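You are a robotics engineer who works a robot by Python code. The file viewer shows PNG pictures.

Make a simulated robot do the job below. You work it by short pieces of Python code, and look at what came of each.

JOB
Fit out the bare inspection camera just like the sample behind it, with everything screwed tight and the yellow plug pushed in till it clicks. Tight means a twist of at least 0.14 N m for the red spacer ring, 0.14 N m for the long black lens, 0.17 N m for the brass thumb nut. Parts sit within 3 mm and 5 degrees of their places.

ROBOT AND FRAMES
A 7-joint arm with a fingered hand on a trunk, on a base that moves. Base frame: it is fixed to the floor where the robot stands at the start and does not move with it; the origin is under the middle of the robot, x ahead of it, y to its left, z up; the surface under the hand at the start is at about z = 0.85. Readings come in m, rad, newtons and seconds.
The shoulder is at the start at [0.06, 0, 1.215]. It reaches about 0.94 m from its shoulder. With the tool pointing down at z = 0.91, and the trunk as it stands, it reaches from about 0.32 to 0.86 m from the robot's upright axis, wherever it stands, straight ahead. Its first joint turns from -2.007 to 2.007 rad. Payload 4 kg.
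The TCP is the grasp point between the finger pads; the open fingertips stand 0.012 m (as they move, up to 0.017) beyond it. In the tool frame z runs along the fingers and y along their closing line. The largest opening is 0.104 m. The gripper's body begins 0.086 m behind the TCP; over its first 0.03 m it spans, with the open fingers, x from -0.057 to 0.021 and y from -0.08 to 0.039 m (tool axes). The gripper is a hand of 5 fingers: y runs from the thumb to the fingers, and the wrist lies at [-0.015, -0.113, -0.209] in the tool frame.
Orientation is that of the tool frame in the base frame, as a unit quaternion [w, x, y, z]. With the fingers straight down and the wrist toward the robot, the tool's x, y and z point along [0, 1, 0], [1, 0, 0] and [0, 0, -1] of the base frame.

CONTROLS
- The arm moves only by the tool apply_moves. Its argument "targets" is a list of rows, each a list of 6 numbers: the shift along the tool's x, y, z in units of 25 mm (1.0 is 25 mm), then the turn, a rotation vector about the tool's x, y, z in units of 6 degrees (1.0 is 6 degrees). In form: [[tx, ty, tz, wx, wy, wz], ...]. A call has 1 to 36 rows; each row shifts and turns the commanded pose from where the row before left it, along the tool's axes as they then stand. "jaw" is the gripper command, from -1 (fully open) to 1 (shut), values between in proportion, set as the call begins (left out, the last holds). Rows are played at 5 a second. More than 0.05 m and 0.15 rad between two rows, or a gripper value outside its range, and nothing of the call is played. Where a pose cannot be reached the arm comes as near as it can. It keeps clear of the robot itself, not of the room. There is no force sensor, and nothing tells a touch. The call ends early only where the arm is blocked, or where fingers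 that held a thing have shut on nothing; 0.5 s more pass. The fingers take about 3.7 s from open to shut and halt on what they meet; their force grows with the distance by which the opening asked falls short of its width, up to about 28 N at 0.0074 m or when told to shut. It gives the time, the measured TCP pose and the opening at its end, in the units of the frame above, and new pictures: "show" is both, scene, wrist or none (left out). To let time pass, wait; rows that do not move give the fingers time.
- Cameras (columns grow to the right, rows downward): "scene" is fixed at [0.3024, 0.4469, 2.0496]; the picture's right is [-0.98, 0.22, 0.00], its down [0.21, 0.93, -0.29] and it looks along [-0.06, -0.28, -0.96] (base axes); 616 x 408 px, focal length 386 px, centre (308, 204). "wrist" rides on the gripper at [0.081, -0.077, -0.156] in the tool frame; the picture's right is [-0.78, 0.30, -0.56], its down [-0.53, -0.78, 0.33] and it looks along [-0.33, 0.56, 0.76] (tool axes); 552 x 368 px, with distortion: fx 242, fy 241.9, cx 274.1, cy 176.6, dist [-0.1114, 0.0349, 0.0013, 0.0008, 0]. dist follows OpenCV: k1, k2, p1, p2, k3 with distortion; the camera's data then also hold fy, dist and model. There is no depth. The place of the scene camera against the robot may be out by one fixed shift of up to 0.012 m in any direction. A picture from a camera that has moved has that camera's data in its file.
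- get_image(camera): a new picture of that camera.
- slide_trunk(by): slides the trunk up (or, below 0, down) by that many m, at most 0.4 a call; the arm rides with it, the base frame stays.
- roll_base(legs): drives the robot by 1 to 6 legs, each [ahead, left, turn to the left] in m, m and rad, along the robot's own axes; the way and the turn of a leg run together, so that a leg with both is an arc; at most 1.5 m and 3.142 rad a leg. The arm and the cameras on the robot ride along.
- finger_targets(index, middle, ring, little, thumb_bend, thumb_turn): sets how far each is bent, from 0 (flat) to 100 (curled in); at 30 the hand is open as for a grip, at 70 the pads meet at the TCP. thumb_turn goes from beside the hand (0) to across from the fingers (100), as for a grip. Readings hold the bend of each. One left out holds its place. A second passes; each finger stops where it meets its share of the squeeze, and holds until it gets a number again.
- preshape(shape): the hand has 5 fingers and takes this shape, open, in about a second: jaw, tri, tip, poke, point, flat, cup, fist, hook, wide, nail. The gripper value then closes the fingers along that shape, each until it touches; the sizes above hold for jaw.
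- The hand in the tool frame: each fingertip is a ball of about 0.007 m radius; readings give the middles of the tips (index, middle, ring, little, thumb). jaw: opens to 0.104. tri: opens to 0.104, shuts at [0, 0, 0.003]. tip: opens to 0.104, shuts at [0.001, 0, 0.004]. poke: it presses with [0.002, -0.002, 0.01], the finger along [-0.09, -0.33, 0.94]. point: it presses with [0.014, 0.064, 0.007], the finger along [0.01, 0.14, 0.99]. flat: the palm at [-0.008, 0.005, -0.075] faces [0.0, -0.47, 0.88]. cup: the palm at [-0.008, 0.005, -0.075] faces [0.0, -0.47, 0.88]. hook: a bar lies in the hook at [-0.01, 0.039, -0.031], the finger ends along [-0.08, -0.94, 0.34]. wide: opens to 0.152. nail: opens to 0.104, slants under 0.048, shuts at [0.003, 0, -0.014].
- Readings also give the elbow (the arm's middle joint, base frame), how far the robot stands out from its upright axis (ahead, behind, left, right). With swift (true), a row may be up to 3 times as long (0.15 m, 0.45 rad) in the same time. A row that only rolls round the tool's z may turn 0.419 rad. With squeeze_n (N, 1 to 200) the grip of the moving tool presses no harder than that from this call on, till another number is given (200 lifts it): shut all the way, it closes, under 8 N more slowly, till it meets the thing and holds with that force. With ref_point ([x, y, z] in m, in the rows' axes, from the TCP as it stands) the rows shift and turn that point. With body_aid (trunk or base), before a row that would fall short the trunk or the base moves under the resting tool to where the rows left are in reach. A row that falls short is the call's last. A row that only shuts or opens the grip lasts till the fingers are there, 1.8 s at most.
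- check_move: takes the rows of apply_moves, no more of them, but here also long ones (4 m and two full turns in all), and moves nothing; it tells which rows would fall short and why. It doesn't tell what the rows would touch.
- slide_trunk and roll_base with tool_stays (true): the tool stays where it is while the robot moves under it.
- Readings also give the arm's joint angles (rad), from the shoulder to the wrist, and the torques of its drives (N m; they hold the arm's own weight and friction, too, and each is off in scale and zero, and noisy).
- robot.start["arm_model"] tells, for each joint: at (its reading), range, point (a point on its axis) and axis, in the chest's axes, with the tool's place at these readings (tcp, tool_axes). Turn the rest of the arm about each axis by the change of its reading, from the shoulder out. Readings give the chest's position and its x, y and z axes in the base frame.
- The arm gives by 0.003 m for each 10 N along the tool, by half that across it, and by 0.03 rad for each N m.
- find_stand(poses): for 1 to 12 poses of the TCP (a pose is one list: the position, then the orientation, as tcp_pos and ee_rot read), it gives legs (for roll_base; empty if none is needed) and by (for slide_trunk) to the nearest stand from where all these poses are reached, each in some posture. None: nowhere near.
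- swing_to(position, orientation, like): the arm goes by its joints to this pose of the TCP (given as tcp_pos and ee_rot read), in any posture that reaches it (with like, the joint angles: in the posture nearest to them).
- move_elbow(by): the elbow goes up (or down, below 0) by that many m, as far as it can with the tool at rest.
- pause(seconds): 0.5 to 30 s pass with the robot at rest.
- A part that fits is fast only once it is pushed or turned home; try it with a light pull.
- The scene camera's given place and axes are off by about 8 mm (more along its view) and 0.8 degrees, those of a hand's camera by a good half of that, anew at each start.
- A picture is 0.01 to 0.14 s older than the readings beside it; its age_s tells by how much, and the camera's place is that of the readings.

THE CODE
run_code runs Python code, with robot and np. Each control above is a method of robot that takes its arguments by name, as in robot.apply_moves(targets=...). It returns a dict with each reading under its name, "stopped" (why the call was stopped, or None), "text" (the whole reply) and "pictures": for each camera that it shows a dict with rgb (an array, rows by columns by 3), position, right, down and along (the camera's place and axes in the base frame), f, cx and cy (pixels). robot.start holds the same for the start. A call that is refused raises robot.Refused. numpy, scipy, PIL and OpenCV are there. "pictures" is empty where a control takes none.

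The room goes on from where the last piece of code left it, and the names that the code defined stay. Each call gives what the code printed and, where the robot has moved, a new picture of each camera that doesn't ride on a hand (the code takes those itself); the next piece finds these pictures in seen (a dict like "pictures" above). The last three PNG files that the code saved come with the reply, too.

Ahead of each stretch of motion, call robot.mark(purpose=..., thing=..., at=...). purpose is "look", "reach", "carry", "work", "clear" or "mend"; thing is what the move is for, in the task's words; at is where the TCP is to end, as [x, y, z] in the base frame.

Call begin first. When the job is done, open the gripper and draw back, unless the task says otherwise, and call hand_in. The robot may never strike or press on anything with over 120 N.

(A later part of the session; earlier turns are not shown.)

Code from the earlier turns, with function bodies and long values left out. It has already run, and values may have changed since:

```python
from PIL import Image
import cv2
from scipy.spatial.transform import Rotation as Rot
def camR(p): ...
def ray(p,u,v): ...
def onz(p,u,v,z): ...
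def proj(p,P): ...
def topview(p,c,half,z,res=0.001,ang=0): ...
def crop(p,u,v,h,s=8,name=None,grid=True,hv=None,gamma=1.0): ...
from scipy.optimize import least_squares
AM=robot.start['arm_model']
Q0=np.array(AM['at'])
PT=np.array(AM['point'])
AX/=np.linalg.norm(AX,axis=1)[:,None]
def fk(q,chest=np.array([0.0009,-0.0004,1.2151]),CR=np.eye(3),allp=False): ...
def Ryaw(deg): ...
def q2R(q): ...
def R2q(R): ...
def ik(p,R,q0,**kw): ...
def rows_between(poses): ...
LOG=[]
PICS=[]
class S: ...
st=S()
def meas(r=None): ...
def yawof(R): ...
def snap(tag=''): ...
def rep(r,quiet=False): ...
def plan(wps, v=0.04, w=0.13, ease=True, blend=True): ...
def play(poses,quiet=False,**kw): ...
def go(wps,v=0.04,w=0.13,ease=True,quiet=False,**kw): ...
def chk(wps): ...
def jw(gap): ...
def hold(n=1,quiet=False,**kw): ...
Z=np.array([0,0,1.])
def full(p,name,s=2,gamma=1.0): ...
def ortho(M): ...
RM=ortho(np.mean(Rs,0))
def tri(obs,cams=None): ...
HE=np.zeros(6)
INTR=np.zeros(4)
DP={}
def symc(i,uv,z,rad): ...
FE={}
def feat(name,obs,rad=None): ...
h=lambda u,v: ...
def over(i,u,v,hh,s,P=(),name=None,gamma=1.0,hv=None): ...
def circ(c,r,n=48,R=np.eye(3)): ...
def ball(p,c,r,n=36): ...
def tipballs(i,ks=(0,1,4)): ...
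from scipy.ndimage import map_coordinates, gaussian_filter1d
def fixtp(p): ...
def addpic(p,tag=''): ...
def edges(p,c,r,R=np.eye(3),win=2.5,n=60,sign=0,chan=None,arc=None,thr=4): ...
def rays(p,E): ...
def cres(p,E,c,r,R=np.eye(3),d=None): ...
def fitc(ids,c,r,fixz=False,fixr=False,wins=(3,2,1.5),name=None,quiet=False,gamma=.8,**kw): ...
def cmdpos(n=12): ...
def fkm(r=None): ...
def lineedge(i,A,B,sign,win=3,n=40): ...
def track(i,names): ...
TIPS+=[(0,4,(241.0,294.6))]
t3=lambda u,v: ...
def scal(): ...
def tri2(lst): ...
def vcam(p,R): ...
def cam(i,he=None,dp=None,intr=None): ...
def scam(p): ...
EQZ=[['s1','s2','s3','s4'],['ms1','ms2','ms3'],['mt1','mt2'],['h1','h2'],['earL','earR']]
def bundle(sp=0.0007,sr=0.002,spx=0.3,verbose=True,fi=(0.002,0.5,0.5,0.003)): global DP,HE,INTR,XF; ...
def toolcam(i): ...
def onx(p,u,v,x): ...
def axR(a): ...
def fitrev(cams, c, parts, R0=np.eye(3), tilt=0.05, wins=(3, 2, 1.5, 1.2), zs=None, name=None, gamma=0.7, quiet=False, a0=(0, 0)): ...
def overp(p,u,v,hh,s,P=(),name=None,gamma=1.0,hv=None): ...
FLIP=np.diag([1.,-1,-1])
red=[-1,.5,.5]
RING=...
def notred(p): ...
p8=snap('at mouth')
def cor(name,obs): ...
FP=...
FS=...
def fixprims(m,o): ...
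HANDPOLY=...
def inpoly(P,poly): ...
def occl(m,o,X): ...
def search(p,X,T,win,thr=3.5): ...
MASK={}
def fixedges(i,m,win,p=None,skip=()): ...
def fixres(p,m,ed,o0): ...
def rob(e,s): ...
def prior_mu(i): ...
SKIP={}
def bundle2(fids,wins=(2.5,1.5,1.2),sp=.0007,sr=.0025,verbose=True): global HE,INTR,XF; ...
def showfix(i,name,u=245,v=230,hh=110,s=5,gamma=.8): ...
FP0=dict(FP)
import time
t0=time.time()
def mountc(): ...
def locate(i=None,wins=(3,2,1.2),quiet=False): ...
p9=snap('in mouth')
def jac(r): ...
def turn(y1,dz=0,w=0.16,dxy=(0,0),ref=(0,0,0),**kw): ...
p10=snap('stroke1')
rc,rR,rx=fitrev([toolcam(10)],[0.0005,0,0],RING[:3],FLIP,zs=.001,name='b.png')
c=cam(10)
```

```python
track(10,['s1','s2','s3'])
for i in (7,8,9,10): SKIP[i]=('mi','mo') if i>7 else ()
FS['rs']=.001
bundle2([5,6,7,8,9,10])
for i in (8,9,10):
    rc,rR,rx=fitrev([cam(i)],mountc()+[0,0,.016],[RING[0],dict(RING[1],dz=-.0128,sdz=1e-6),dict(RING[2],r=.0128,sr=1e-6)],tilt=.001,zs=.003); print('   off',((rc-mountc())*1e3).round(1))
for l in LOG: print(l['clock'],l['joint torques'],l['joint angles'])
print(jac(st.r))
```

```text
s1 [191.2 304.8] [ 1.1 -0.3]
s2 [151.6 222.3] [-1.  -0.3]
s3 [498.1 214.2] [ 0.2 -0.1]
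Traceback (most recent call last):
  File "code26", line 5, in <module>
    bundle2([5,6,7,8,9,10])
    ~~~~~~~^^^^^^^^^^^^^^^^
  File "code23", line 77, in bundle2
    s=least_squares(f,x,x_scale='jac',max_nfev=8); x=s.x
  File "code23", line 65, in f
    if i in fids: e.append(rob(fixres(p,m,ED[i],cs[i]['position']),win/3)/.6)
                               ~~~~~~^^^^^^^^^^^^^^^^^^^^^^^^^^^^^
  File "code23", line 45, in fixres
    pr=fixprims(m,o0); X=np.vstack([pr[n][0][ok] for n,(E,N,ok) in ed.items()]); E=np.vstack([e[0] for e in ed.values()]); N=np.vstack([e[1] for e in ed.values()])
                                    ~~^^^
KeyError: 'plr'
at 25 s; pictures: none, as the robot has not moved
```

```python
del FE['s3'][10]; feat('s3',{10:(261,178.5)},.0055); XF.pop('s3',None)
import inspect
def fixprims(m,o,allp=False):
    u=np.array([np.cos(m['th']),np.sin(m['th']),0]); v=np.array([-u[1],u[0],0]); C=np.array([m['cx'],m['cy'],0]); out={}
    def seg(n,A,B,k,m0=.12): t=np.linspace(m0,1-m0,k)[:,None]; out[n]=(A+(B-A)*t,np.tile((B-A)/np.linalg.norm(B-A),(k,1)))
    def arc(n,c,r,a0,a1,k):
        b=np.arctan2(*(o-c)[[1,0]]); a=b+np.radians(np.linspace(a0,a1,k)); out[n]=(c+r*np.c_[np.cos(a),np.sin(a),0*a],np.c_[-np.sin(a),np.cos(a),0*a])
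    for nm,(n,t,hn,ht) in dict(f=(-u,v,m['a'],m['b']),b=(u,v,m['a'],m['b']),l=(v,u,m['b'],m['a']),r=(-v,u,m['b'],m['a'])).items():
        if allp or (o-C)@n<hn-.003: seg('pl'+nm,C+n*hn-t*ht+Z*m['z0'],C+n*hn+t*ht+Z*m['z0'],16)
        w=m['w']
        if allp or (o-C)@n<w-.003: seg('ct'+nm,C+n*w-t*w+Z*m['z1'],C+n*w+t*w+Z*m['z1'],10)
        if allp or (o-C)@n>w+.003: seg('cb'+nm,C+n*w-t*w+Z*m['z0'],C+n*w+t*w+Z*m['z0'],10)
    arc('mi',C+Z*m['z2'],m['ri'],0,350,30); arc('mo',C+Z*m['z2'],m['ro'],0,350,30)
    for nm,s in (('L',1),('R',-1)):
        c=C+v*s*m['d']; e=np.cross(Z,o-c); e/=np.linalg.norm(e)
        for k in (1,-1):
            seg('p%s%d'%(nm,k),c+e*k*m['rp']+Z*m['z0'],c+e*k*m['rp']+Z*m['z3'],14,.05)
            seg('s%s%d'%(nm,k),c+e*k*m['rs']+Z*m['z3'],c+e*k*m['rs']+Z*m['z4'],6)
        arc('sh'+nm,c+Z*m['z3'],m['rp'],-140,140,14); arc('pb'+nm,c+Z*m['z0'],m['rp'],-70,70,7); arc('st'+nm,c+Z*m['z4'],m['rs'],-60,60,4)
    return out
def fixres(p,m,ed,o0):
    pr=fixprims(m,o0,True); X=np.vstack([pr[n][0][ok] for n,(E,N,ok) in ed.items()]); E=np.vstack([e[0] for e in ed.values()]); N=np.vstack([e[1] for e in ed.values()])
    return np.sum((proj(p,X)-E)*N,1)
FP['rs']=.003
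bundle2([5,6,7,8,9,10])
for i in (8,9,10):
    rc,rR,rx=fitrev([cam(i)],mountc()+[0,0,.016],[RING[0],dict(RING[1],dz=-.0128,sdz=1e-6),dict(RING[2],r=.0128,sr=1e-6)],tilt=.001,zs=.003); print('   off',((rc-mountc())*1e3).round(1))
for l in LOG: print(l['clock'],l['joint torques'],l['joint angles'])
print(jac(st.r))
```

```text
s3 [0.3474 0.3088 0.8592] [[-0.2, 0.0], [0.0, -0.2]]
HE [-3.2 -1.4 -1.3 -0.5 -4.1 -5.5] +- [0.4 0.5 0.7 2.  1.9 2.3] intr [-0.0012 -0.0873  0.131   0.0017]
{'cx': '277.6+-0.4', 'cy': '336.7+-0.4', 'th': '619.8+-2.4', 'z0': '859.5+-0.8', 'a': '49.2+-0.2', 'b': '73.9+-0.2', 't': '8.0+-1.0', 'w': '21.7+-0.1', 'z1': '910.5+-0.8', 'z2': '916.1+-0.7', 'ro': '16.9+-0.1', 'ri': '12.8+-0.1', 'd': '57.6+-0.2', 'rp': '7.0+-0.0', 'z3': '959.9+-0.6', 'rs': '2.3+-0.1', 'z4': '975.1+-0.7'}
 dp 0 [-0.5 -0.3 -0.3 -1.6  3.   2.2] [ 0.4244 -0.1997  1.1785]
 dp 1 [-0.5 -0.4 -0.1 -1.  -0.1  0.5] [ 0.4493 -0.1683  1.0599]
 dp 2 [ 0.3  0.8  0.  -0.4 -0.4  0.7] [ 0.4723 -0.1445  0.9606]
 dp 3 [ 0.2  0.  -0.2  0.5  0.9 -2.5] [ 0.4677 -0.1471  0.8846]
 dp 5 [0.1 0.4 0.7 1.3 0.7 0.3] [0.3304 0.1404 1.0531]
 dp 6 [ 0.2 -0.6  0.1 -1.2 -0.4  1.8] [0.2839 0.2747 1.0137]
 dp 7 [-0.  -0.5 -0.9  0.6  0.1  1.9] [0.2796 0.3374 0.9576]
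 dp 8 [-0.6 -0.3 -0.2  0.6  1.2 -1. ] [0.2789 0.3372 0.931 ]
 dp 9 [ 0.4 -0.2  0.5  0.5  0.1  0.1] [0.2788 0.3374 0.93  ]
 dp 10 [ 0.4  1.1 -0.4 -0.3 -1.5 -1.5] [0.2778 0.3363 0.9294]
rev c [0.2777 0.3368 0.9321] +- [0.3 0.4 0.6] axis [ 0. -0.  1.] +- [0.001 0.001] dz [  0.  -12.8  -0. ] r [17.8 17.8 12.8] mad 0.11 n 79
   off [ 0.1  0.1 16. ]
rev c [0.2776 0.3368 0.9321] +- [0.3 0.4 0.6] axis [-0. -0.  1.] +- [0.001 0.001] dz [  0.  -12.8  -0. ] r [17.8 17.8 12.8] mad 0.10 n 79
   off [-0.   0.1 16. ]
rev c [0.2771 0.3367 0.9323] +- [0.3 0.4 0.6] axis [-0.  0.  1.] +- [0.001 0.001] dz [  0.  -12.8  -0. ] r [17.8 17.8 12.8] mad 0.12 n 78
   off [-0.4  0.  16.2]
0.9 [0.1, -8.5, 0.32, -7.53, 0.4, -0.34, -0.01] [0.843, 0.077, 0.141, 2.021, 0.684, 0.642, -1.178]
3.3 [-0.23, -10.89, -0.22, -5.48, -0.01, -0.71, 0.04] [0.37, 0.29, -0.072, 2.21, 0.595, 0.0, -0.559]
5.0 [-0.22, -13.75, -1.68, -3.91, -0.04, -0.92, 0.05] [-0.084, 0.661, -0.326, 2.14, 1.054, -0.258, -0.347]
6.7 [-0.55, -15.39, -0.37, -2.66, -0.01, -0.78, -0.01] [0.241, 0.869, -0.028, 2.115, 0.524, -0.497, -0.101]
7.9 [0.01, -15.85, -0.02, -2.09, -0.09, -0.97, 0.04] [0.251, 0.935, -0.014, 2.087, 0.504, -0.534, -0.08]
10.0 [-0.02, -15.72, -0.03, -2.02, -0.1, -0.88, -0.01] [0.251, 0.935, -0.014, 2.089, 0.504, -0.536, -0.08]
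14.3 [-0.51, -5.32, 2.89, -4.71, -0.02, -0.86, 0.01] [1.11, 0.518, 1.429, 2.489, -0.754, 0.105, -0.061]
16.8 [0.48, -9.38, 4.41, -3.7, -0.11, -0.82, -0.01] [0.332, 0.684, 1.073, 2.321, -0.859, 0.077, -0.145]
18.7 [-0.45, -12.72, 3.38, -3.26, 0.01, -0.99, -0.01] [-0.175, 0.763, 0.667, 2.173, -0.838, -0.106, -0.115]
20.3 [-0.03, -13.63, 3.18, -4.13, 0.02, -1.07, -0.03] [-0.276, 0.813, 0.541, 2.157, -0.801, -0.195, -0.157]
20.9 [0.56, -11.5, 2.29, -3.36, -0.18, -0.39, -0.17] [-0.283, 0.815, 0.534, 2.155, -0.798, -0.202, -0.161]
24.5 [-0.21, -13.96, 0.54, -5.12, -0.49, 0.6, 0.11] [-1.356, 0.775, -0.086, 1.998, 2.091, -0.698, -0.602]
[[ 0.3351 -0.2194  0.0002  0.0007  0.0001 -1.    ]
 [-0.0603 -0.2776 -0.3742 -0.977   0.2132 -0.0007]
 [-0.4335  0.1992 -0.1003  0.1487  0.6835  0.7146]
 [-0.1396 -0.5229 -0.1377 -0.9603  0.2723 -0.0606]
 [-0.0887 -0.0741 -0.0411  0.1533  0.3331 -0.9304]
 [-0.1279  0.1808 -0.088   0.6796  0.648   0.3439]
 [ 0.0221  0.03    0.0091  0.5785 -0.185  -0.7944]]
at 25 s; pictures: none, as the robot has not moved
```

```python
def turnposes(y1,dz=0,w=0.14,dxy=(0,0),ref=(0,0,0)):
    y0=yawof(st.cR); y0=st.y+((y0-st.y+180)%360-180); n=max(1,int(abs(y1-y0)//20)+1); c=st.cp+st.cR@np.array(ref); wps=[]
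    for f in np.arange(1,n+1)/n:
        R=Rot.from_rotvec([0,0,np.radians(y1-y0)*f]).as_matrix()@st.cR; wps.append((c+np.array([dxy[0],dxy[1],dz])*f-R@np.array(ref),R))
    st.y=y1; return plan(wps,w=w,blend=False)
def turn(y1,dz=0,w=0.14,dxy=(0,0),ref=(0,0,0),pre=0,**kw):
    return play([(st.cp,st.cR)]*pre+turnposes(y1,dz,w,dxy,ref),**kw)
_rb=rows_between
def rows_between(poses): return [[0.0 if abs(x)<1e-7 else x for x in r] for r in _rb(poses)]
hold(1,jaw=jw(.044))
turn(90,dz=.0015); p11=snap('back1'); locate()
def ringh(i,name=None):
    rc,rR,rx=fitrev([cam(i)],mountc()+[0,0,.015],[RING[0],dict(RING[1],dz=-.0128,sdz=1e-6),dict(RING[2],r=.0128,sr=1e-6)],tilt=.001,zs=.003,quiet=True,name=name)
    o=cam(i)['position']; d=(rc-o)/np.linalg.norm(rc-o); t=-((rc-mountc())[:2]@d[:2])/(d[:2]@d[:2]); print('ring off',((rc-mountc())*1e3).round(1),'if on axis',((rc+t*d-mountc())*1e3).round(2))
for i in (8,9,10,11): ringh(i)
Image.fromarray(np.hstack([crop(p9,258,222,35,12,gamma=.8),crop(p11,258,222,35,12,gamma=.8)])).save('a.png')
```

```text
t 26.0 p [0.2795 0.3369 0.9281] yaw -17.7 dp(mm) [-1.3  0.3  2.3] dR(mrad) [-1.6 -1.2  4.8] gap 0.0443 bend [53.0, 53.0, 96.0, 97.0, 53.0, 100.0] tq [-0.06, -15.37, -0.81, -3.01, -0.34, -0.73, 0.01] 
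t 29.7 p [0.2791 0.336  0.9289] yaw 90.0 dp(mm) [-1.7 -0.6  1.6] dR(mrad) [-4. -2.  0.] gap 0.0443 bend [53.0, 53.0, 95.0, 96.0, 53.0, 100.0] tq [0.46, -13.6, 3.26, -2.87, -0.12, -0.8, 0.03] 
pic 11 back1
loc 11 [0.2789 0.3363 0.9291] -cmd [-1.9 -0.3  1.8] yaw 89.95 z [ 0.002 -0.003 -1.   ] n 153 mad 0.16 mount in tool [ 1.3  0.5 13. ]
ring off [ 0.1  0.1 16. ] if on axis [-0.    0.   16.22]
ring off [-0.   0.1 16. ] if on axis [-0.05  0.05 16.06]
ring off [-0.4 -0.  16.2] if on axis [-0.34 -0.18 15.93]
ring off [ 0.2  0.2 15.6] if on axis [-0.    0.   16.05]
at 30 s; pictures: scene, a.png
```

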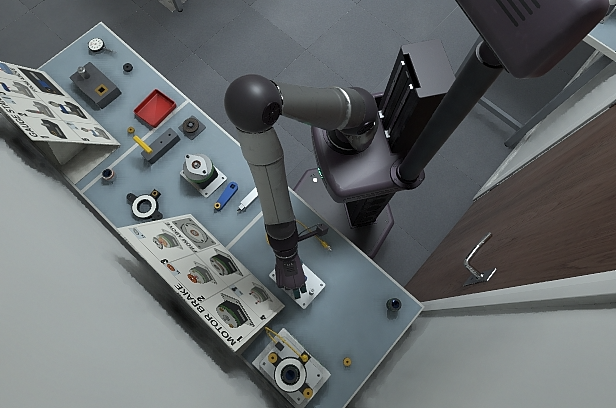

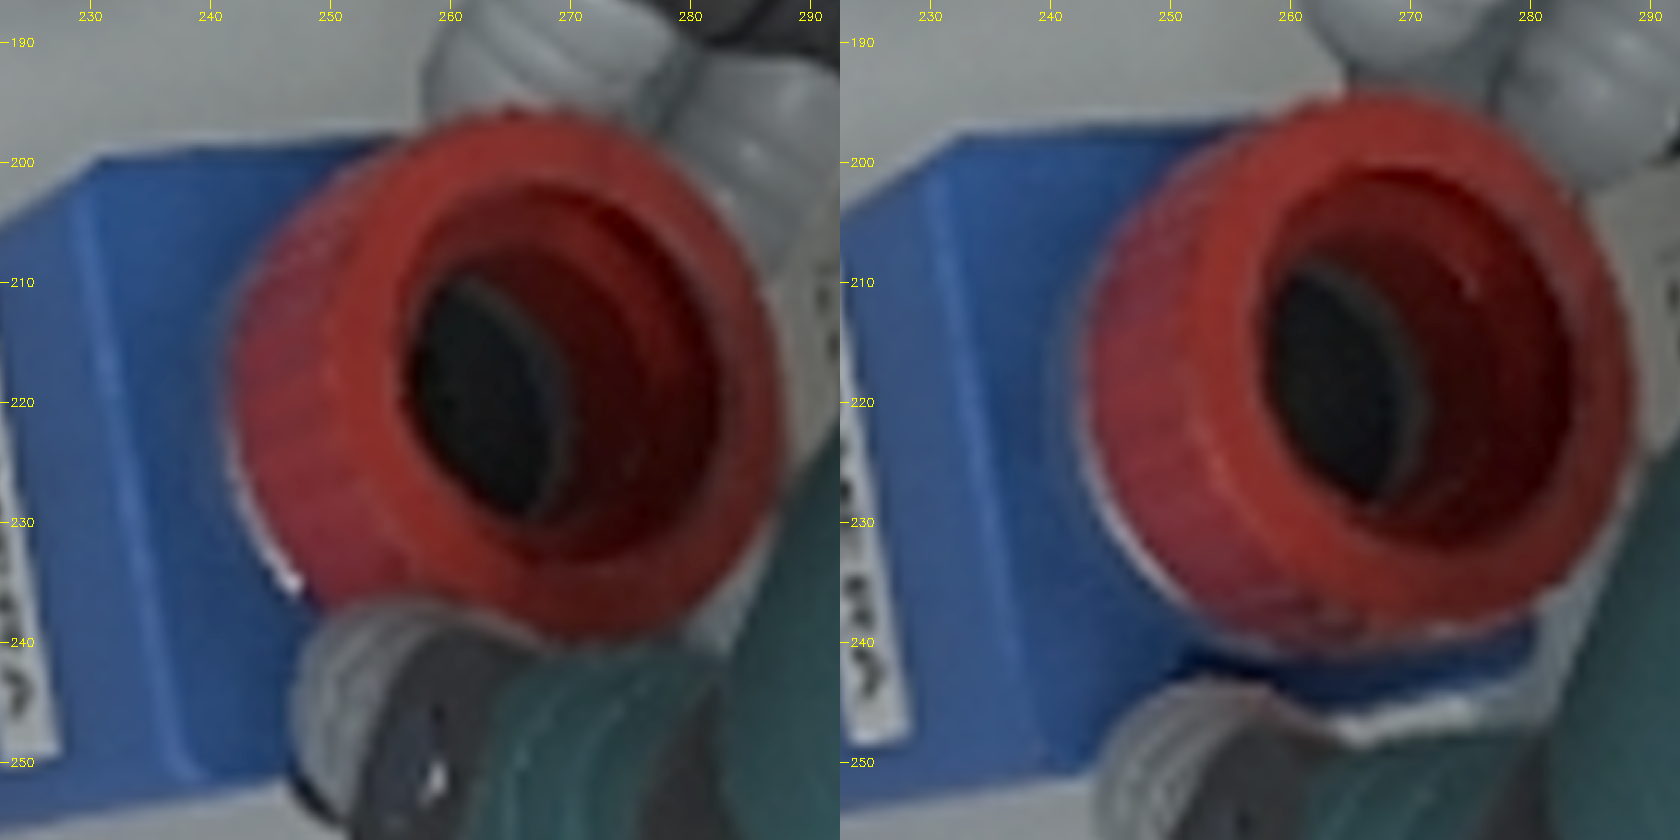

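```python
hold(1,jaw=1,squeeze_n=12)
def stroke(y1,push=.0015,dz=0,w=.14,**kw):
    P=turnposes(y1,dz,w,**kw); P=[(st.cp-Z*push*.6,st.cR)]+[(p-Z*push,R) for p,R in P]; return play(P)
stroke(-20); p12=snap('stroke2'); locate(); ringh(12); print(st.r['fingertips'])
Image.fromarray(np.hstack([crop(p10,258,222,35,12,gamma=.7),crop(p12,258,222,35,12,gamma=.7)])).save('a.png')
```

```text
t 31.3 p [0.2791 0.3362 0.9284] yaw 89.8 dp(mm) [-1.7 -0.4  1.1] dR(mrad) [-4.  0. -4.] gap 0.028 bend [60.0, 60.0, 100.0, 100.0, 58.0, 100.0] tq [-0.57, -14.35, 3.06, -2.55, 0.0, -0.8, 0.07] 
t 35.2 p [0.2782 0.3368 0.9275] yaw -20.0 dp(mm) [-2.6  0.2  1.7] dR(mrad) [-0.5 -2.8  0.9] gap 0.0286 bend [60.0, 60.0, 100.0, 100.0, 58.0, 100.0] tq [-0.14, -15.48, -0.19, -4.58, -0.35, 0.0, 0.15] 
pic 12 stroke2
loc 12 [0.2771 0.3363 0.9276] -cmd [-3.7 -0.3  1.8] yaw -20.03 z [ 0.002 -0.002 -1.   ] n 97 mad 0.17 mount in tool [ 0.5  0.3 11.5]
ring off [-0.2 -0.3 15.3] if on axis [-0.28 -0.13 15.55]
[[0.0091, 0.0197, 0.0049], [-0.0087, 0.0204, 0.0023], [-0.025, -0.0042, -0.0648], [-0.0383, -0.0056, -0.0713], [0.0011, -0.0227, 0.003]]
at 35 s; pictures: scene, a.png
```

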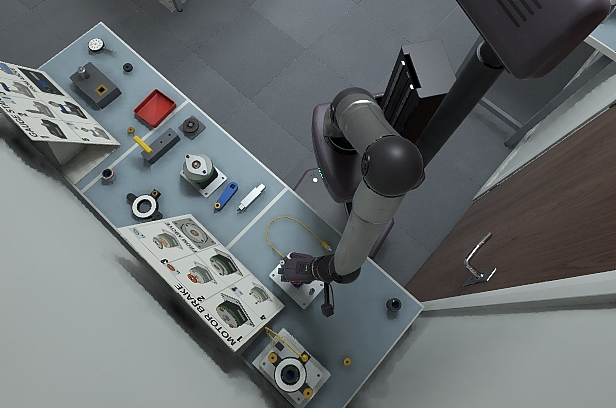

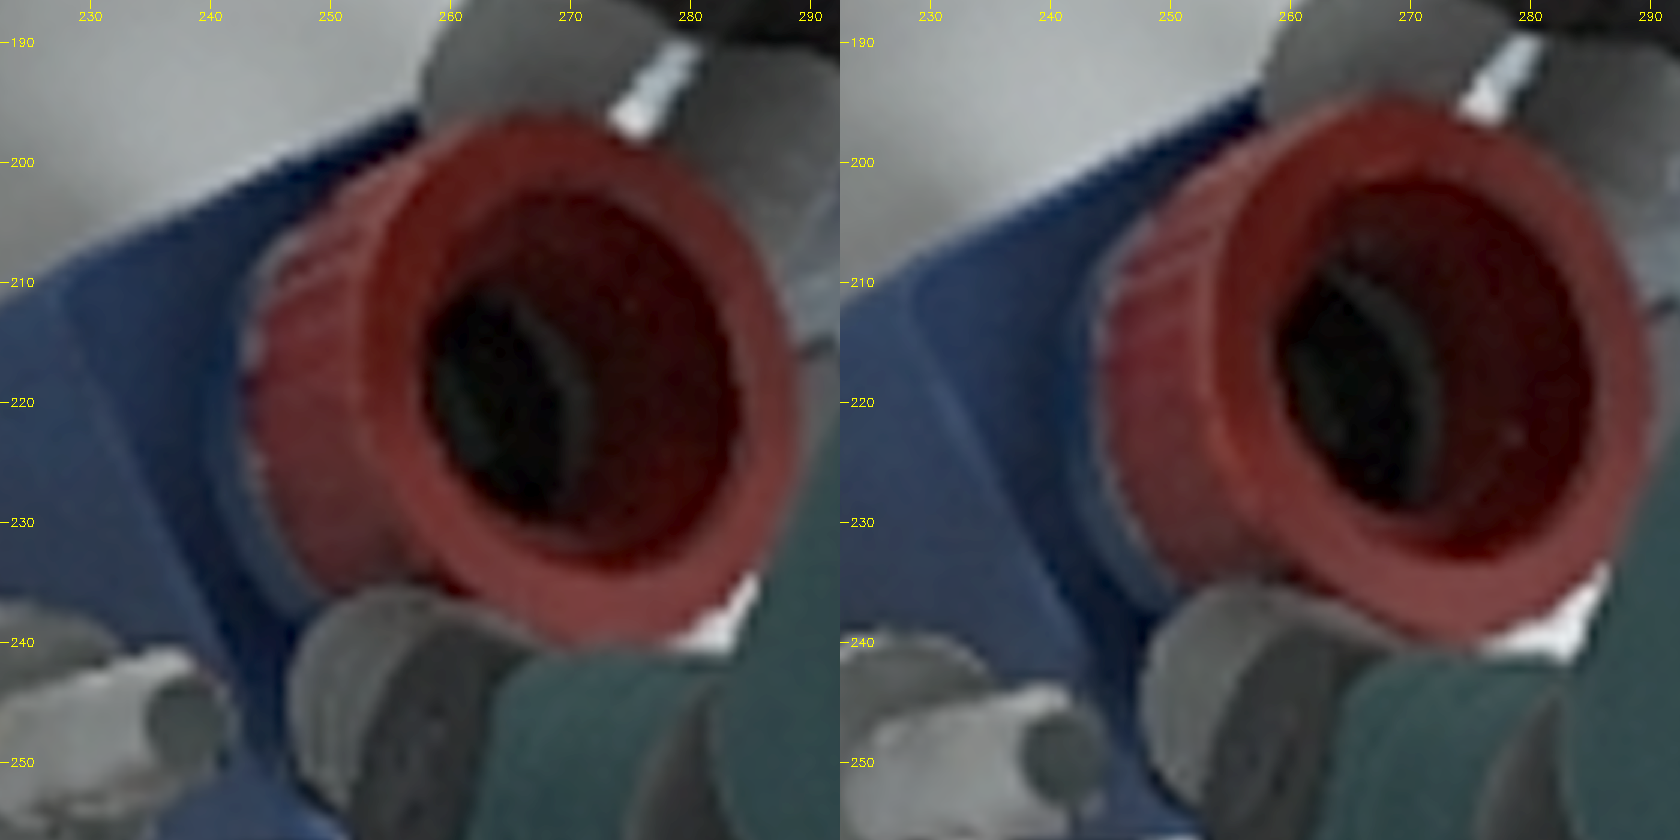

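```python
def gravreg(r):
    q=np.array(r['joint angles']); R=np.eye(3); t=np.zeros(3); P=[];A=[];Rs=[]
    for i in range(7):
        P.append(R@PT[i]+t); A.append(R@AX[i]); Ri=Rot.from_rotvec(AX[i]*(q[i]-Q0[i])).as_matrix(); t=t+R@(PT[i]-Ri@PT[i]); R=R@Ri; Rs.append(R)
    Y=np.zeros((7,35))
    for k in range(7):
        for j in range(k+1):
            Y[j,4*k]=9.81*np.cross(A[j],P[k]-P[j])[2]; Y[j,4*k+1:4*k+4]=9.81*np.cross(A[j],Rs[k].T)[:,2]
    Y[:,28:]=np.eye(7); return Y
SIGT=np.array([.45,.5,.5,.45,.1,.1,.03])
FREE=[l for l in LOG if l['clock'] in (0.9,3.3,5.0,6.7,7.9,14.3,16.8,18.7,26.0,29.7)]
def fitgrav():
    global GP
    Y=np.vstack([gravreg(l)/SIGT[:,None] for l in FREE]); y=np.concatenate([np.array(l['joint torques'])/SIGT for l in FREE])
    m0=np.r_[np.tile([.6,0,0,0],7),np.zeros(7)]; s0=np.r_[np.tile([.6,.1,.1,.1],7),SIGT]
    GP=np.linalg.solve(Y.T@Y+np.diag(1/s0**2),Y.T@y+m0/s0**2); print('grav res',((Y@GP-y).reshape(-1,7)*SIGT).std(0).round(2),len(FREE))
def wrench(r=None,quiet=False):
    r=r or st.r; d=(np.array(r['joint torques'])-gravreg(r)@GP)/SIGT; J=jac(r)/SIGT[:,None]; H=J.T@J+np.diag(1/np.array([20,20,20,.15,.15,1])**2); w=np.linalg.solve(H,J.T@d); sd=np.sqrt(np.diag(np.linalg.inv(H)))
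    if not quiet: print('  t',r['clock'],'F',w[:3].round(1),'M',w[3:].round(2),'sd',sd.round(2))
    return w
fitgrav()
for l in LOG[8:]: wrench(l)
print(tri({6:(348,17),7:(397.5,15.5)}))
crop(p8,400,60,45,13,'a.png',gamma=.7);
```

```text
grav res [0.35 0.15 0.19 0.15 0.05 0.07 0.02] 10
  t 18.7 F [ 0.2  1.  -1.3] M [ 0.02 -0.02 -0.  ] sd [0.76 1.2  2.   0.14 0.15 0.11]
  t 20.3 F [ 1.9  2.2 -2.5] M [-0.04 -0.   -0.03] sd [0.73 1.12 1.87 0.14 0.15 0.1 ]
  t 20.9 F [ 2.2  2.  -8.6] M [0.   0.03 0.1 ] sd [0.73 1.11 1.86 0.14 0.15 0.1 ]
  t 24.5 F [ 1.5  4.9 -6.9] M [-0.01  0.05  0.  ] sd [0.84 0.7  1.23 0.14 0.13 0.09]
  t 26.0 F [-0.2 -0.1  0.6] M [0.03 0.01 0.02] sd [0.84 0.7  1.24 0.14 0.13 0.09]
  t 29.7 F [ 0.1 -0.6  0.4] M [0.   0.04 0.01] sd [0.73 1.11 1.84 0.14 0.15 0.1 ]
  t 31.3 F [-0.7 -0.9  1.9] M [-0.06 -0.02 -0.05] sd [0.73 1.11 1.84 0.14 0.15 0.1 ]
  t 35.2 F [ 0.1  3.  -1.5] M [ 0.    0.04 -0.09] sd [0.85 0.69 1.23 0.14 0.13 0.09]
(array([0.292, 0.57 , 1.062]), [[0.0, 0.1], [-0.0, -0.1]])
at 35 s; pictures: a.png
```

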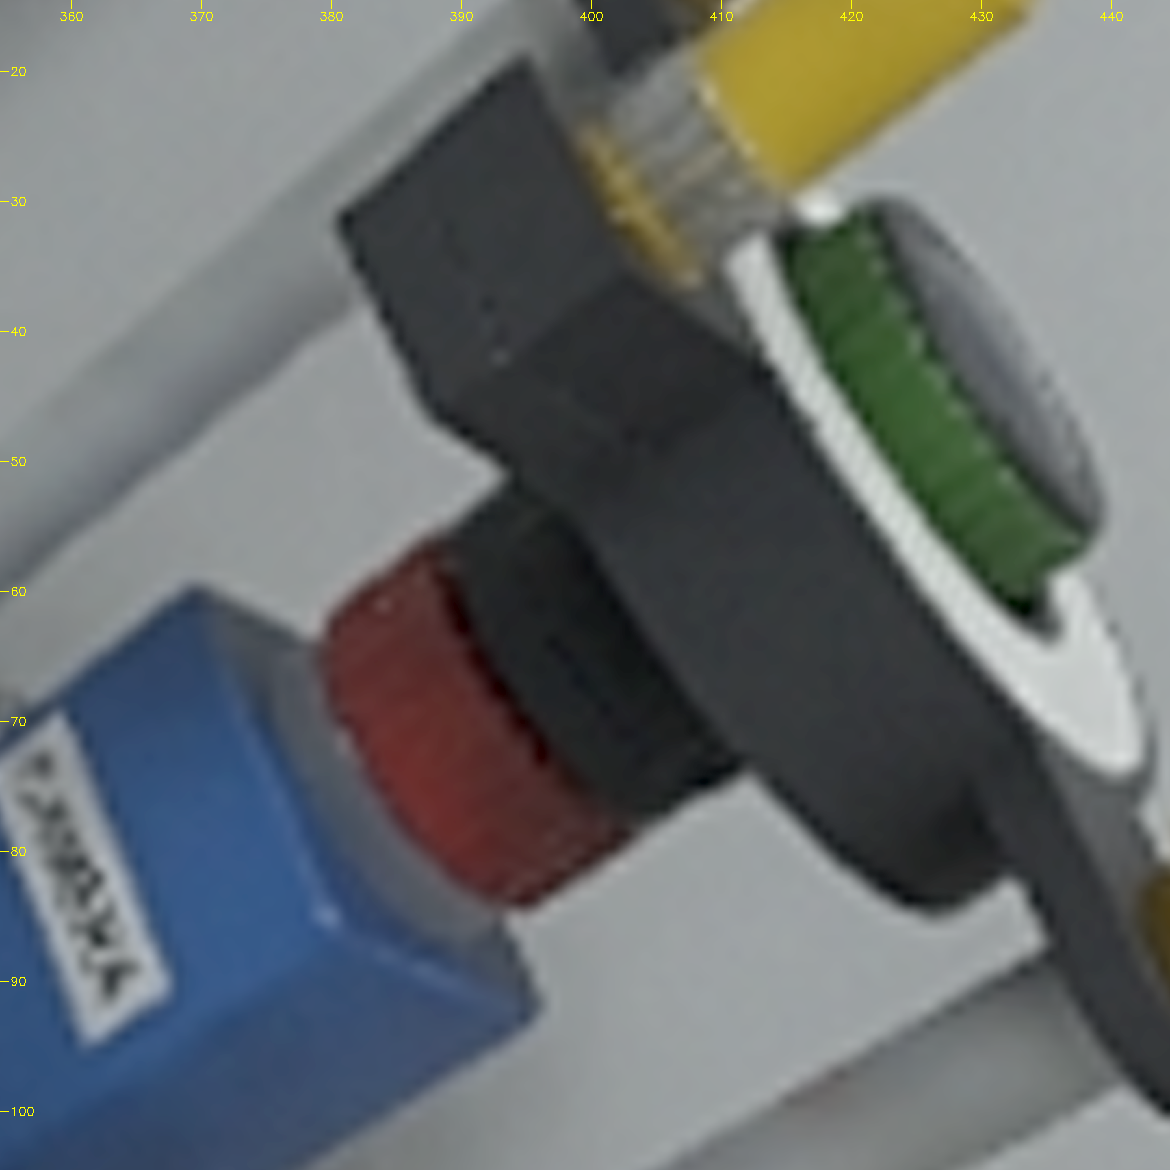

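```python
def sampm(x):
    m=dict(FP); m.update(cx=x[0],cy=x[1],th=x[2])
    for k in('z0','z1','z2','z3','z4'): m[k]=FP[k]+x[3]
    return m
# start from hand-picked points: near top corner of the body, post feet
def spts(m):
    u=np.array([np.cos(m['th']),np.sin(m['th']),0]); v=np.array([-u[1],u[0],0]); C=np.array([m['cx'],m['cy'],0]); w=m['w']-.001
    return np.array([C-u*w-v*w+Z*m['z1'],C-u*w+v*w+Z*m['z1'],C+u*w-v*w+Z*m['z1'],C-u*w+v*w+Z*m['z0'],C-u*.0393+v*.064+Z*m['z0']])
obs=np.array([(379.6,85),(369.5,60),(396,92),(340.7,84),(322.7,55.6)])
sx=least_squares(lambda x:(proj(cam(8),spts(sampm(x)))-obs).ravel(),[.345,.575,.62,.06]); print(sx.x,sx.fun.round(1)); sx=sx.x
for win in (3,2,1.2):
    ED={i:fixedges(i,sampm(sx),win,None,('mi','mo','sL','sR','sh','st','pl')) for i in (6,7,8,9,11)}; cs={i:cam(i) for i in ED}
    s=least_squares(lambda x:np.concatenate([rob(fixres(cs[i],sampm(x),ED[i],cs[i]['position']),win/3) for i in ED]),sx,x_scale=1e-3); sx=s.x
print(sx,np.median(abs(s.fun))); SM=sampm(sx); sc=np.array([SM['cx'],SM['cy'],SM['z2']])
overp(cam(8),400,60,45,14,[np.vstack([circ(sc,.017),circ(sc+Z*.012,.018),circ(sc+Z*.014,.018),circ(sc+Z*.060,.021)]),np.vstack([a for a,b in fixprims(SM,cam(8)['position']).values()])],'a.png',gamma=.7);
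for dz in (0,.013):
    c_,r_=fitc([6,7,8,9,11],sc+Z*dz,.0178,fixr=True,sign=0,arc=('near',.3),wins=(2,1.5),quiet=True)
def fitdz(ids,c,r,dz,win=2,**kw):
    for w in (win,1.2):
        Es={i:edges(cam(i),c+Z*dz,r,win=w,**kw) for i in ids}; cs={i:cam(i) for i in ids}
        dz=least_squares(lambda y:np.concatenate([rob(cres(cs[i],E,c+Z*y[0],r),.5) for i,E in Es.items() if len(E)]),[dz],x_scale=1e-3).x[0]
    return dz*1e3
print('ring bottom',fitdz([7,8,9,11],sc,.0178,0,sign=1,chan=red,arc=('near',.3)),'ring top',fitdz([7,8,9,11],sc,.0178,.013,sign=-1,chan=red,arc=('near',.3)))
```

```text
[0.3448 0.579  0.6334 0.0673] [ 0.6  0.8 -0.4 -0.3 -0.2  0.4 -0.5 -1.2  0.5  0.3]
[0.3419 0.5721 0.6226 0.0698] 0.1324451254856427
ring bottom 1.4759433061477594 ring top 15.162910126130894
at 35 s; pictures: a.png
```

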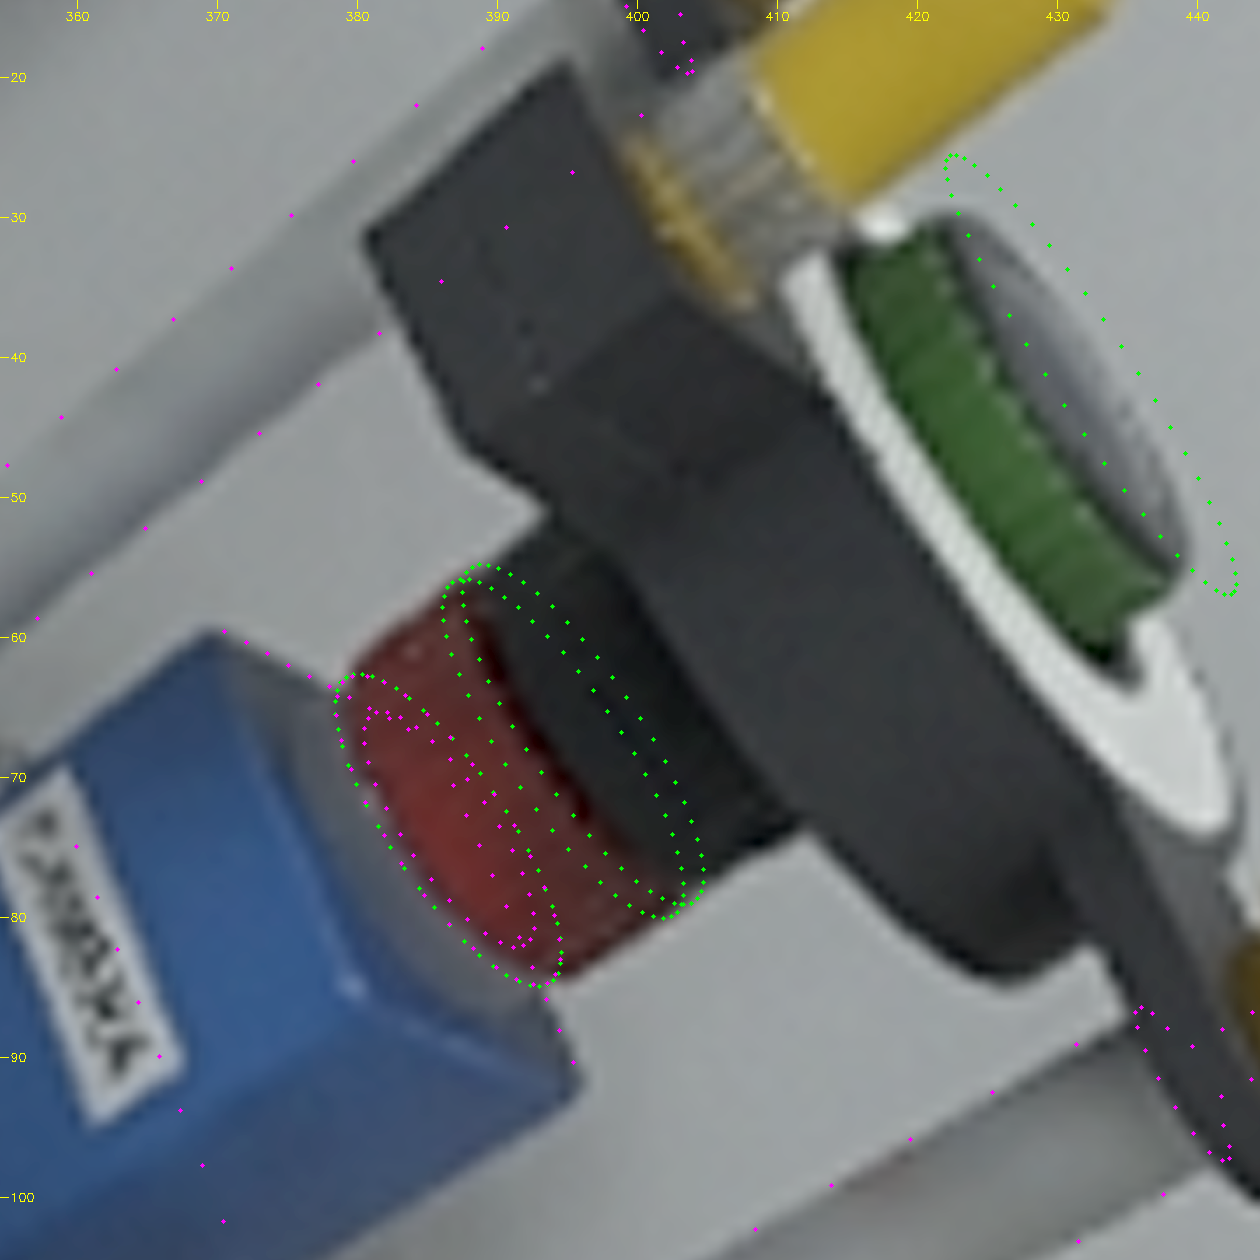

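```python
def cycle(y0,y1,gap,sq,push=.0015,up=.0015,dz=0,ref=(0,0,0)):
    hold(1,jaw=jw(gap),quiet=True); FREE.append(LOG[-1])
    turn(y0,dz=up,quiet=True,ref=ref); FREE.append(LOG[-1])
    hold(1,jaw=1,squeeze_n=sq,quiet=True); t0=np.array(st.r['fingertips'])
    stroke(y1,push,dz,ref=ref); print('  tips moved',((np.array(st.r['fingertips'])-t0)[[0,1,4]]*1e3).round(1).tolist()); wrench()
cycle(90,-20,.044,12); p=snap('stroke3'); locate(); ringh(len(PICS)-1)
Image.fromarray(np.hstack([crop(p12,258,222,35,12,gamma=.7),crop(p,258,222,35,12,gamma=.7)])).save('a.png')
```

```text
t 46.1 p [0.2795 0.3355 0.9291] yaw -20.2 dp(mm) [-1.3 -1.1  3.3] dR(mrad) [-2.8  0.5 -3.6] gap 0.0266 bend [60.0, 61.0, 100.0, 100.0, 58.0, 100.0] tq [-0.93, -16.25, 0.13, -4.97, -0.32, 0.48, 0.13] 
  tips moved [[0.0, 0.0, 0.0], [0.0, 0.0, 0.0], [-1.0, 0.7, -0.3]]
  t 46.1 F [-1.4  4.3 -0.8] M [ 0.05  0.07 -0.03] sd [0.85 0.68 1.24 0.14 0.13 0.09]
pic 13 stroke3
loc 13 [0.2776 0.3352 0.9286] -cmd [-3.1 -1.4  2.8] yaw -20.20 z [-0.003 -0.003 -1.   ] n 91 mad 0.13 mount in tool [ 1.5 -0.6 12.5]
ring off [-0.1 -0.4 15.3] if on axis [-0.2  -0.09 15.76]
at 46 s; pictures: scene, a.png
```

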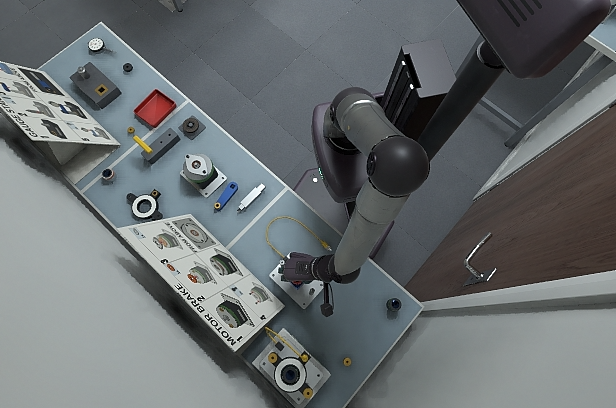

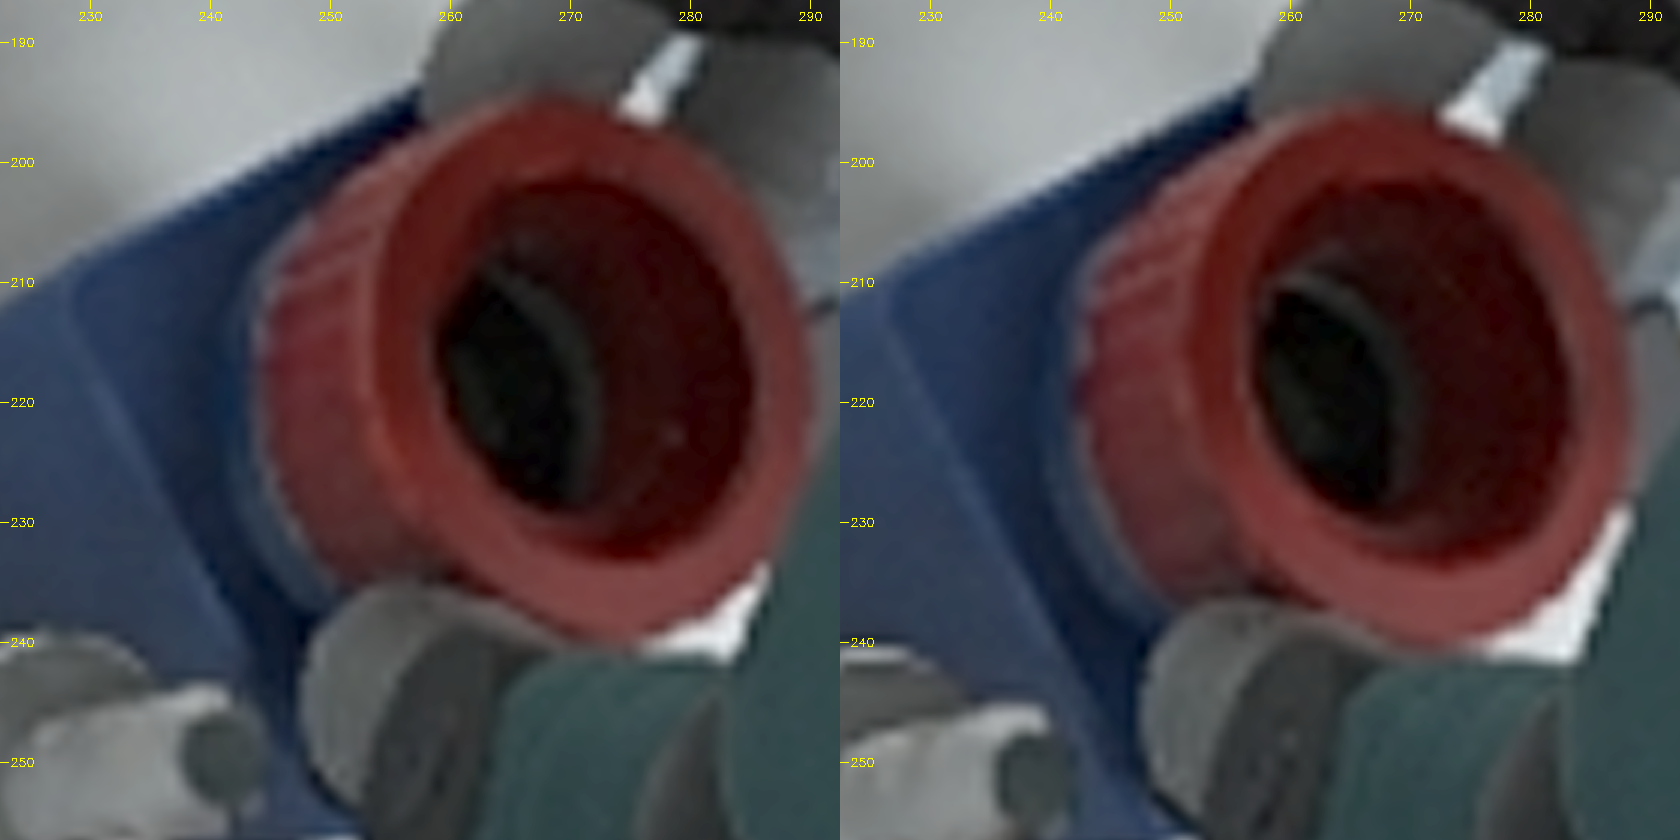

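```python
fitgrav()
go([(st.cp+Z*.0025,st.cR)],v=.0015,ease=False); wrench(); p=snap('pull'); locate(); ringh(len(PICS)-1)
```

```text
grav res [0.33 0.15 0.18 0.15 0.05 0.07 0.03] 12
t 46.7 p [0.2796 0.3356 0.9296] yaw -20.2 dp(mm) [-1.2 -1.   1.3] dR(mrad) [-2.3  3.3 -3.6] gap 0.0266 bend [60.0, 61.0, 100.0, 100.0, 58.0, 100.0] tq [-0.45, -17.36, -0.57, -5.1, -0.62, 0.18, 0.16] 
  t 46.7 F [-0.1  4.1  1.7] M [0.1  0.05 0.03] sd [0.85 0.68 1.24 0.14 0.13 0.09]
pic 14 pull
loc 14 [0.2777 0.3351 0.9289] -cmd [-3.1 -1.5  0.6] yaw -20.27 z [-0.006 -0.004 -1.   ] n 93 mad 0.16 mount in tool [ 1.5 -0.6 12.8]
ring off [-0.  -0.4 15.3] if on axis [-0.17 -0.08 15.82]
at 47 s; pictures: scene
```

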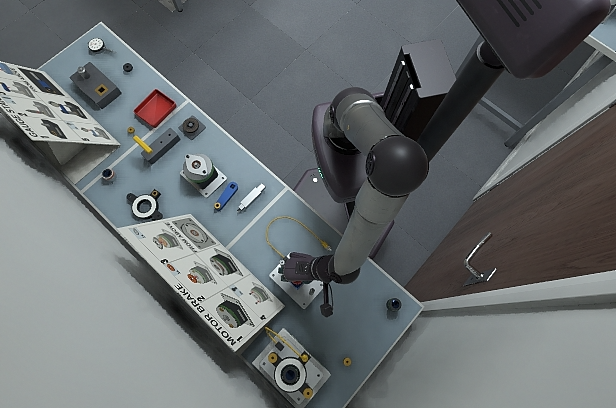

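```python
def cycle(y0,y1,gap,sq,push=.0015,up=.0015,dz=0,ref=(0,0,0),look=None):
    hold(1,jaw=jw(gap),quiet=True); FREE.append(LOG[-1])
    turn(y0,dz=up,quiet=True,ref=ref); FREE.append(LOG[-1])
    if look: look()
    hold(1,jaw=1,squeeze_n=sq,quiet=True); t0=np.array(st.r['fingertips'])
    stroke(y1,push,dz,ref=ref); print('  tips moved',((np.array(st.r['fingertips'])-t0)[[0,1,4]]*1e3).round(1).tolist()); wrench()
    if look: look()
def lookring(): snap('ring'); locate(); ringh(len(PICS)-1)
cycle(90,-20,.044,12,push=.0025,up=-.0005,look=lookring)
Image.fromarray(np.hstack([crop(p11,258,222,35,8,gamma=.7),crop(PICS[-2],258,222,35,8,gamma=.7),crop(PICS[-1],258,222,35,8,gamma=.7)])).save('a.png')
```

```text
pic 15 ring
loc 15 [0.2787 0.337  0.9298] -cmd [-2.   0.4  2. ] yaw 90.05 z [ 0.001 -0.001 -1.   ] n 151 mad 0.15 mount in tool [ 1.2 -0.3 13.7]
ring off [ 0.4  0.3 14.7] if on axis [ 0.01 -0.01 15.42]
t 57.4 p [0.2773 0.3347 0.9289] yaw -20.0 dp(mm) [-3.5 -1.9  3.6] dR(mrad) [-0.5 -2.8  0.9] gap 0.0273 bend [60.0, 61.0, 100.0, 100.0, 58.0, 100.0] tq [-0.28, -15.14, -0.5, -4.86, -0.39, 0.2, 0.18] 
  tips moved [[-1.6, -0.7, 0.9], [0.0, 0.0, 0.0], [2.1, 1.7, 0.8]]
  t 57.4 F [ 0.6  3.8 -2.9] M [ 0.    0.01 -0.09] sd [0.86 0.69 1.24 0.14 0.13 0.09]
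pic 16 ring
loc 16 [0.2774 0.3357 0.9288] -cmd [-3.4 -0.9  3.5] yaw -19.97 z [ 0.001 -0.001 -1.   ] n 104 mad 0.20 mount in tool [ 1.  -0.1 12.7]
ring off [ 0.1 -0.5 14.9] if on axis [-0.13 -0.06 15.61]
at 57 s; pictures: scene, a.png
```

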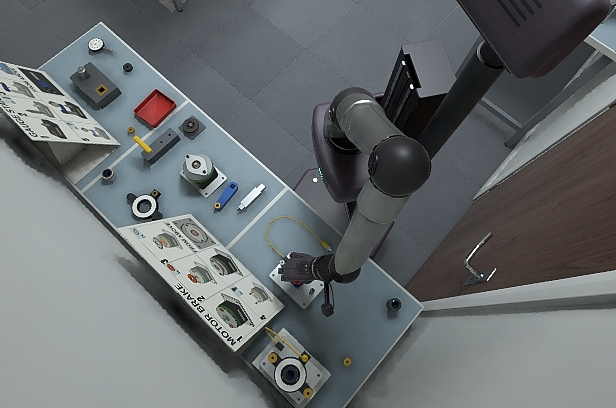

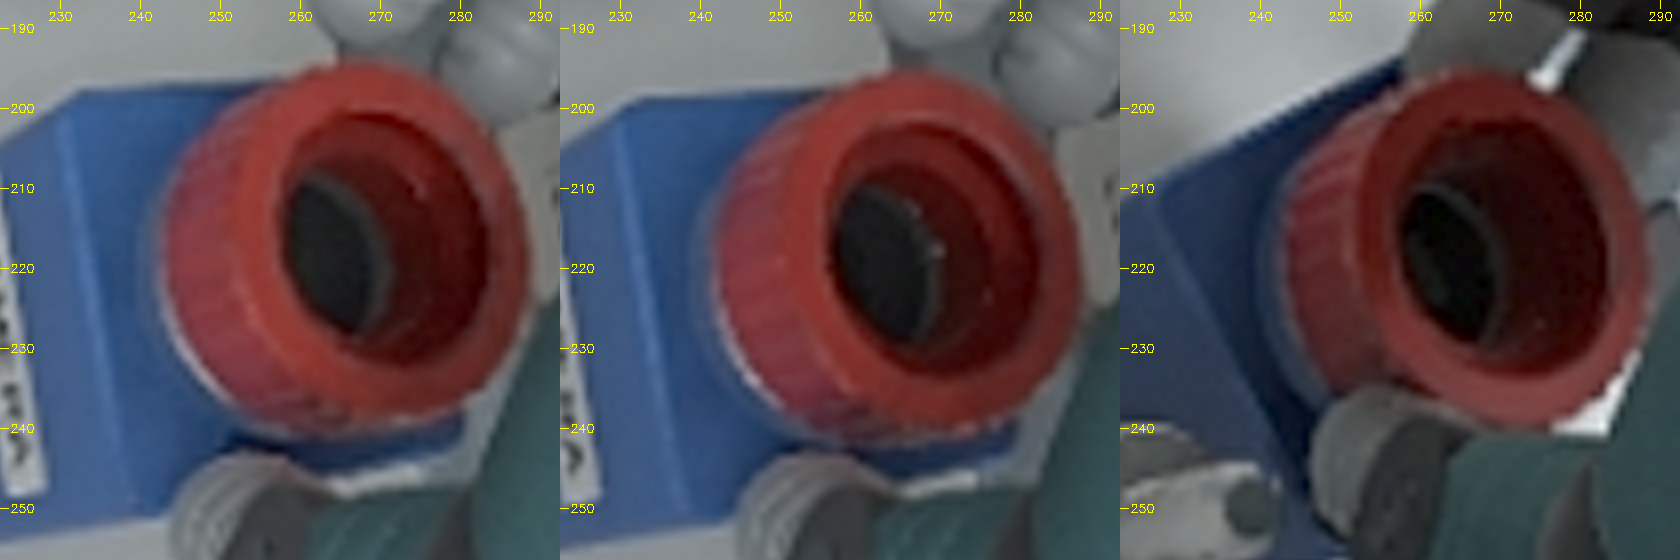

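```python
cycle(90,-20,.044,12,push=.002,up=.0018,look=lookring)
```

```text
pic 17 ring
loc 17 [0.2785 0.3366 0.929 ] -cmd [-2.2 -0.   1.9] yaw 89.91 z [-0.001 -0.002 -1.   ] n 161 mad 0.19 mount in tool [ 0.9  0.1 12.9]
ring off [ 0.4  0.4 14.5] if on axis [-0.02  0.02 15.35]
t 68.1 p [0.2784 0.3351 0.9262] yaw -20.0 dp(mm) [-2.4 -1.5  1.1] dR(mrad) [-2.1 -3.9  0.9] gap 0.0273 bend [60.0, 60.0, 100.0, 100.0, 57.0, 100.0] tq [-0.9, -15.4, 0.13, -5.43, -0.39, 0.69, 0.12] 
  tips moved [[0.0, 0.0, 0.0], [0.9, 1.8, -0.1], [1.4, 0.8, -0.2]]
  t 68.1 F [-0.3  5.2 -3.6] M [ 0.    0.05 -0.01] sd [0.86 0.69 1.24 0.14 0.13 0.09]
pic 18 ring
loc 18 [0.2774 0.3353 0.9272] -cmd [-3.3 -1.3  2.1] yaw -19.91 z [ 0.005 -0.002 -1.   ] n 102 mad 0.21 mount in tool [ 1.3 -0.4 11.1]
ring off [ 0.1 -0.8 14.1] if on axis [-0.2  -0.1  15.09]
at 68 s; pictures: scene
```

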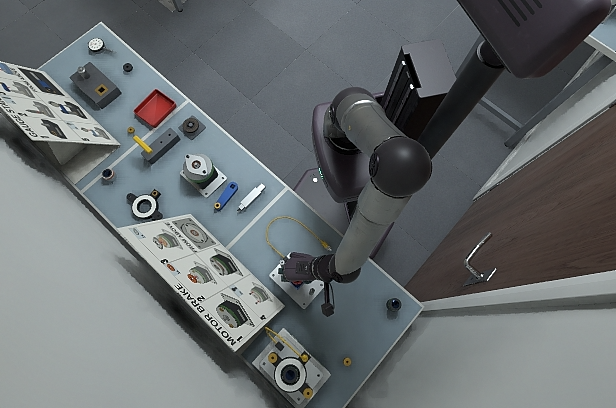

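```python
cycle(90,-20,.044,12,push=.0015,up=.0015,look=lookring)
```

```text
pic 19 ring
loc 19 [0.2788 0.3366 0.9286] -cmd [-2. -0.  2.] yaw 90.02 z [ 0.001  0.004 -1.   ] n 149 mad 0.16 mount in tool [ 1.2  0.  12.5]
ring off [ 0.5  0.5 14.1] if on axis [ 0.01 -0.01 15.1 ]
t 78.8 p [0.2789 0.3362 0.9277] yaw -20.1 dp(mm) [-1.9 -0.4  2.6] dR(mrad) [ 1.6  1.1 -1.9] gap 0.0273 bend [60.0, 60.0, 100.0, 100.0, 58.0, 100.0] tq [-0.42, -14.66, -0.25, -4.47, -0.26, 0.27, 0.06] 
  tips moved [[0.0, 0.0, 0.0], [0.0, 0.0, 0.0], [0.0, 0.0, 0.0]]
  t 78.8 F [-0.2  3.2 -3.7] M [-0.02  0.05 -0.03] sd [0.86 0.68 1.24 0.14 0.13 0.09]
pic 20 ring
loc 20 [0.2773 0.3359 0.9276] -cmd [-3.4 -0.7  2.5] yaw -20.06 z [-0.001 -0.    -1.   ] n 91 mad 0.17 mount in tool [ 0.8 -0.  11.5]
ring off [ 0.  -0.5 14.2] if on axis [-0.17 -0.08 14.85]
at 79 s; pictures: scene
```

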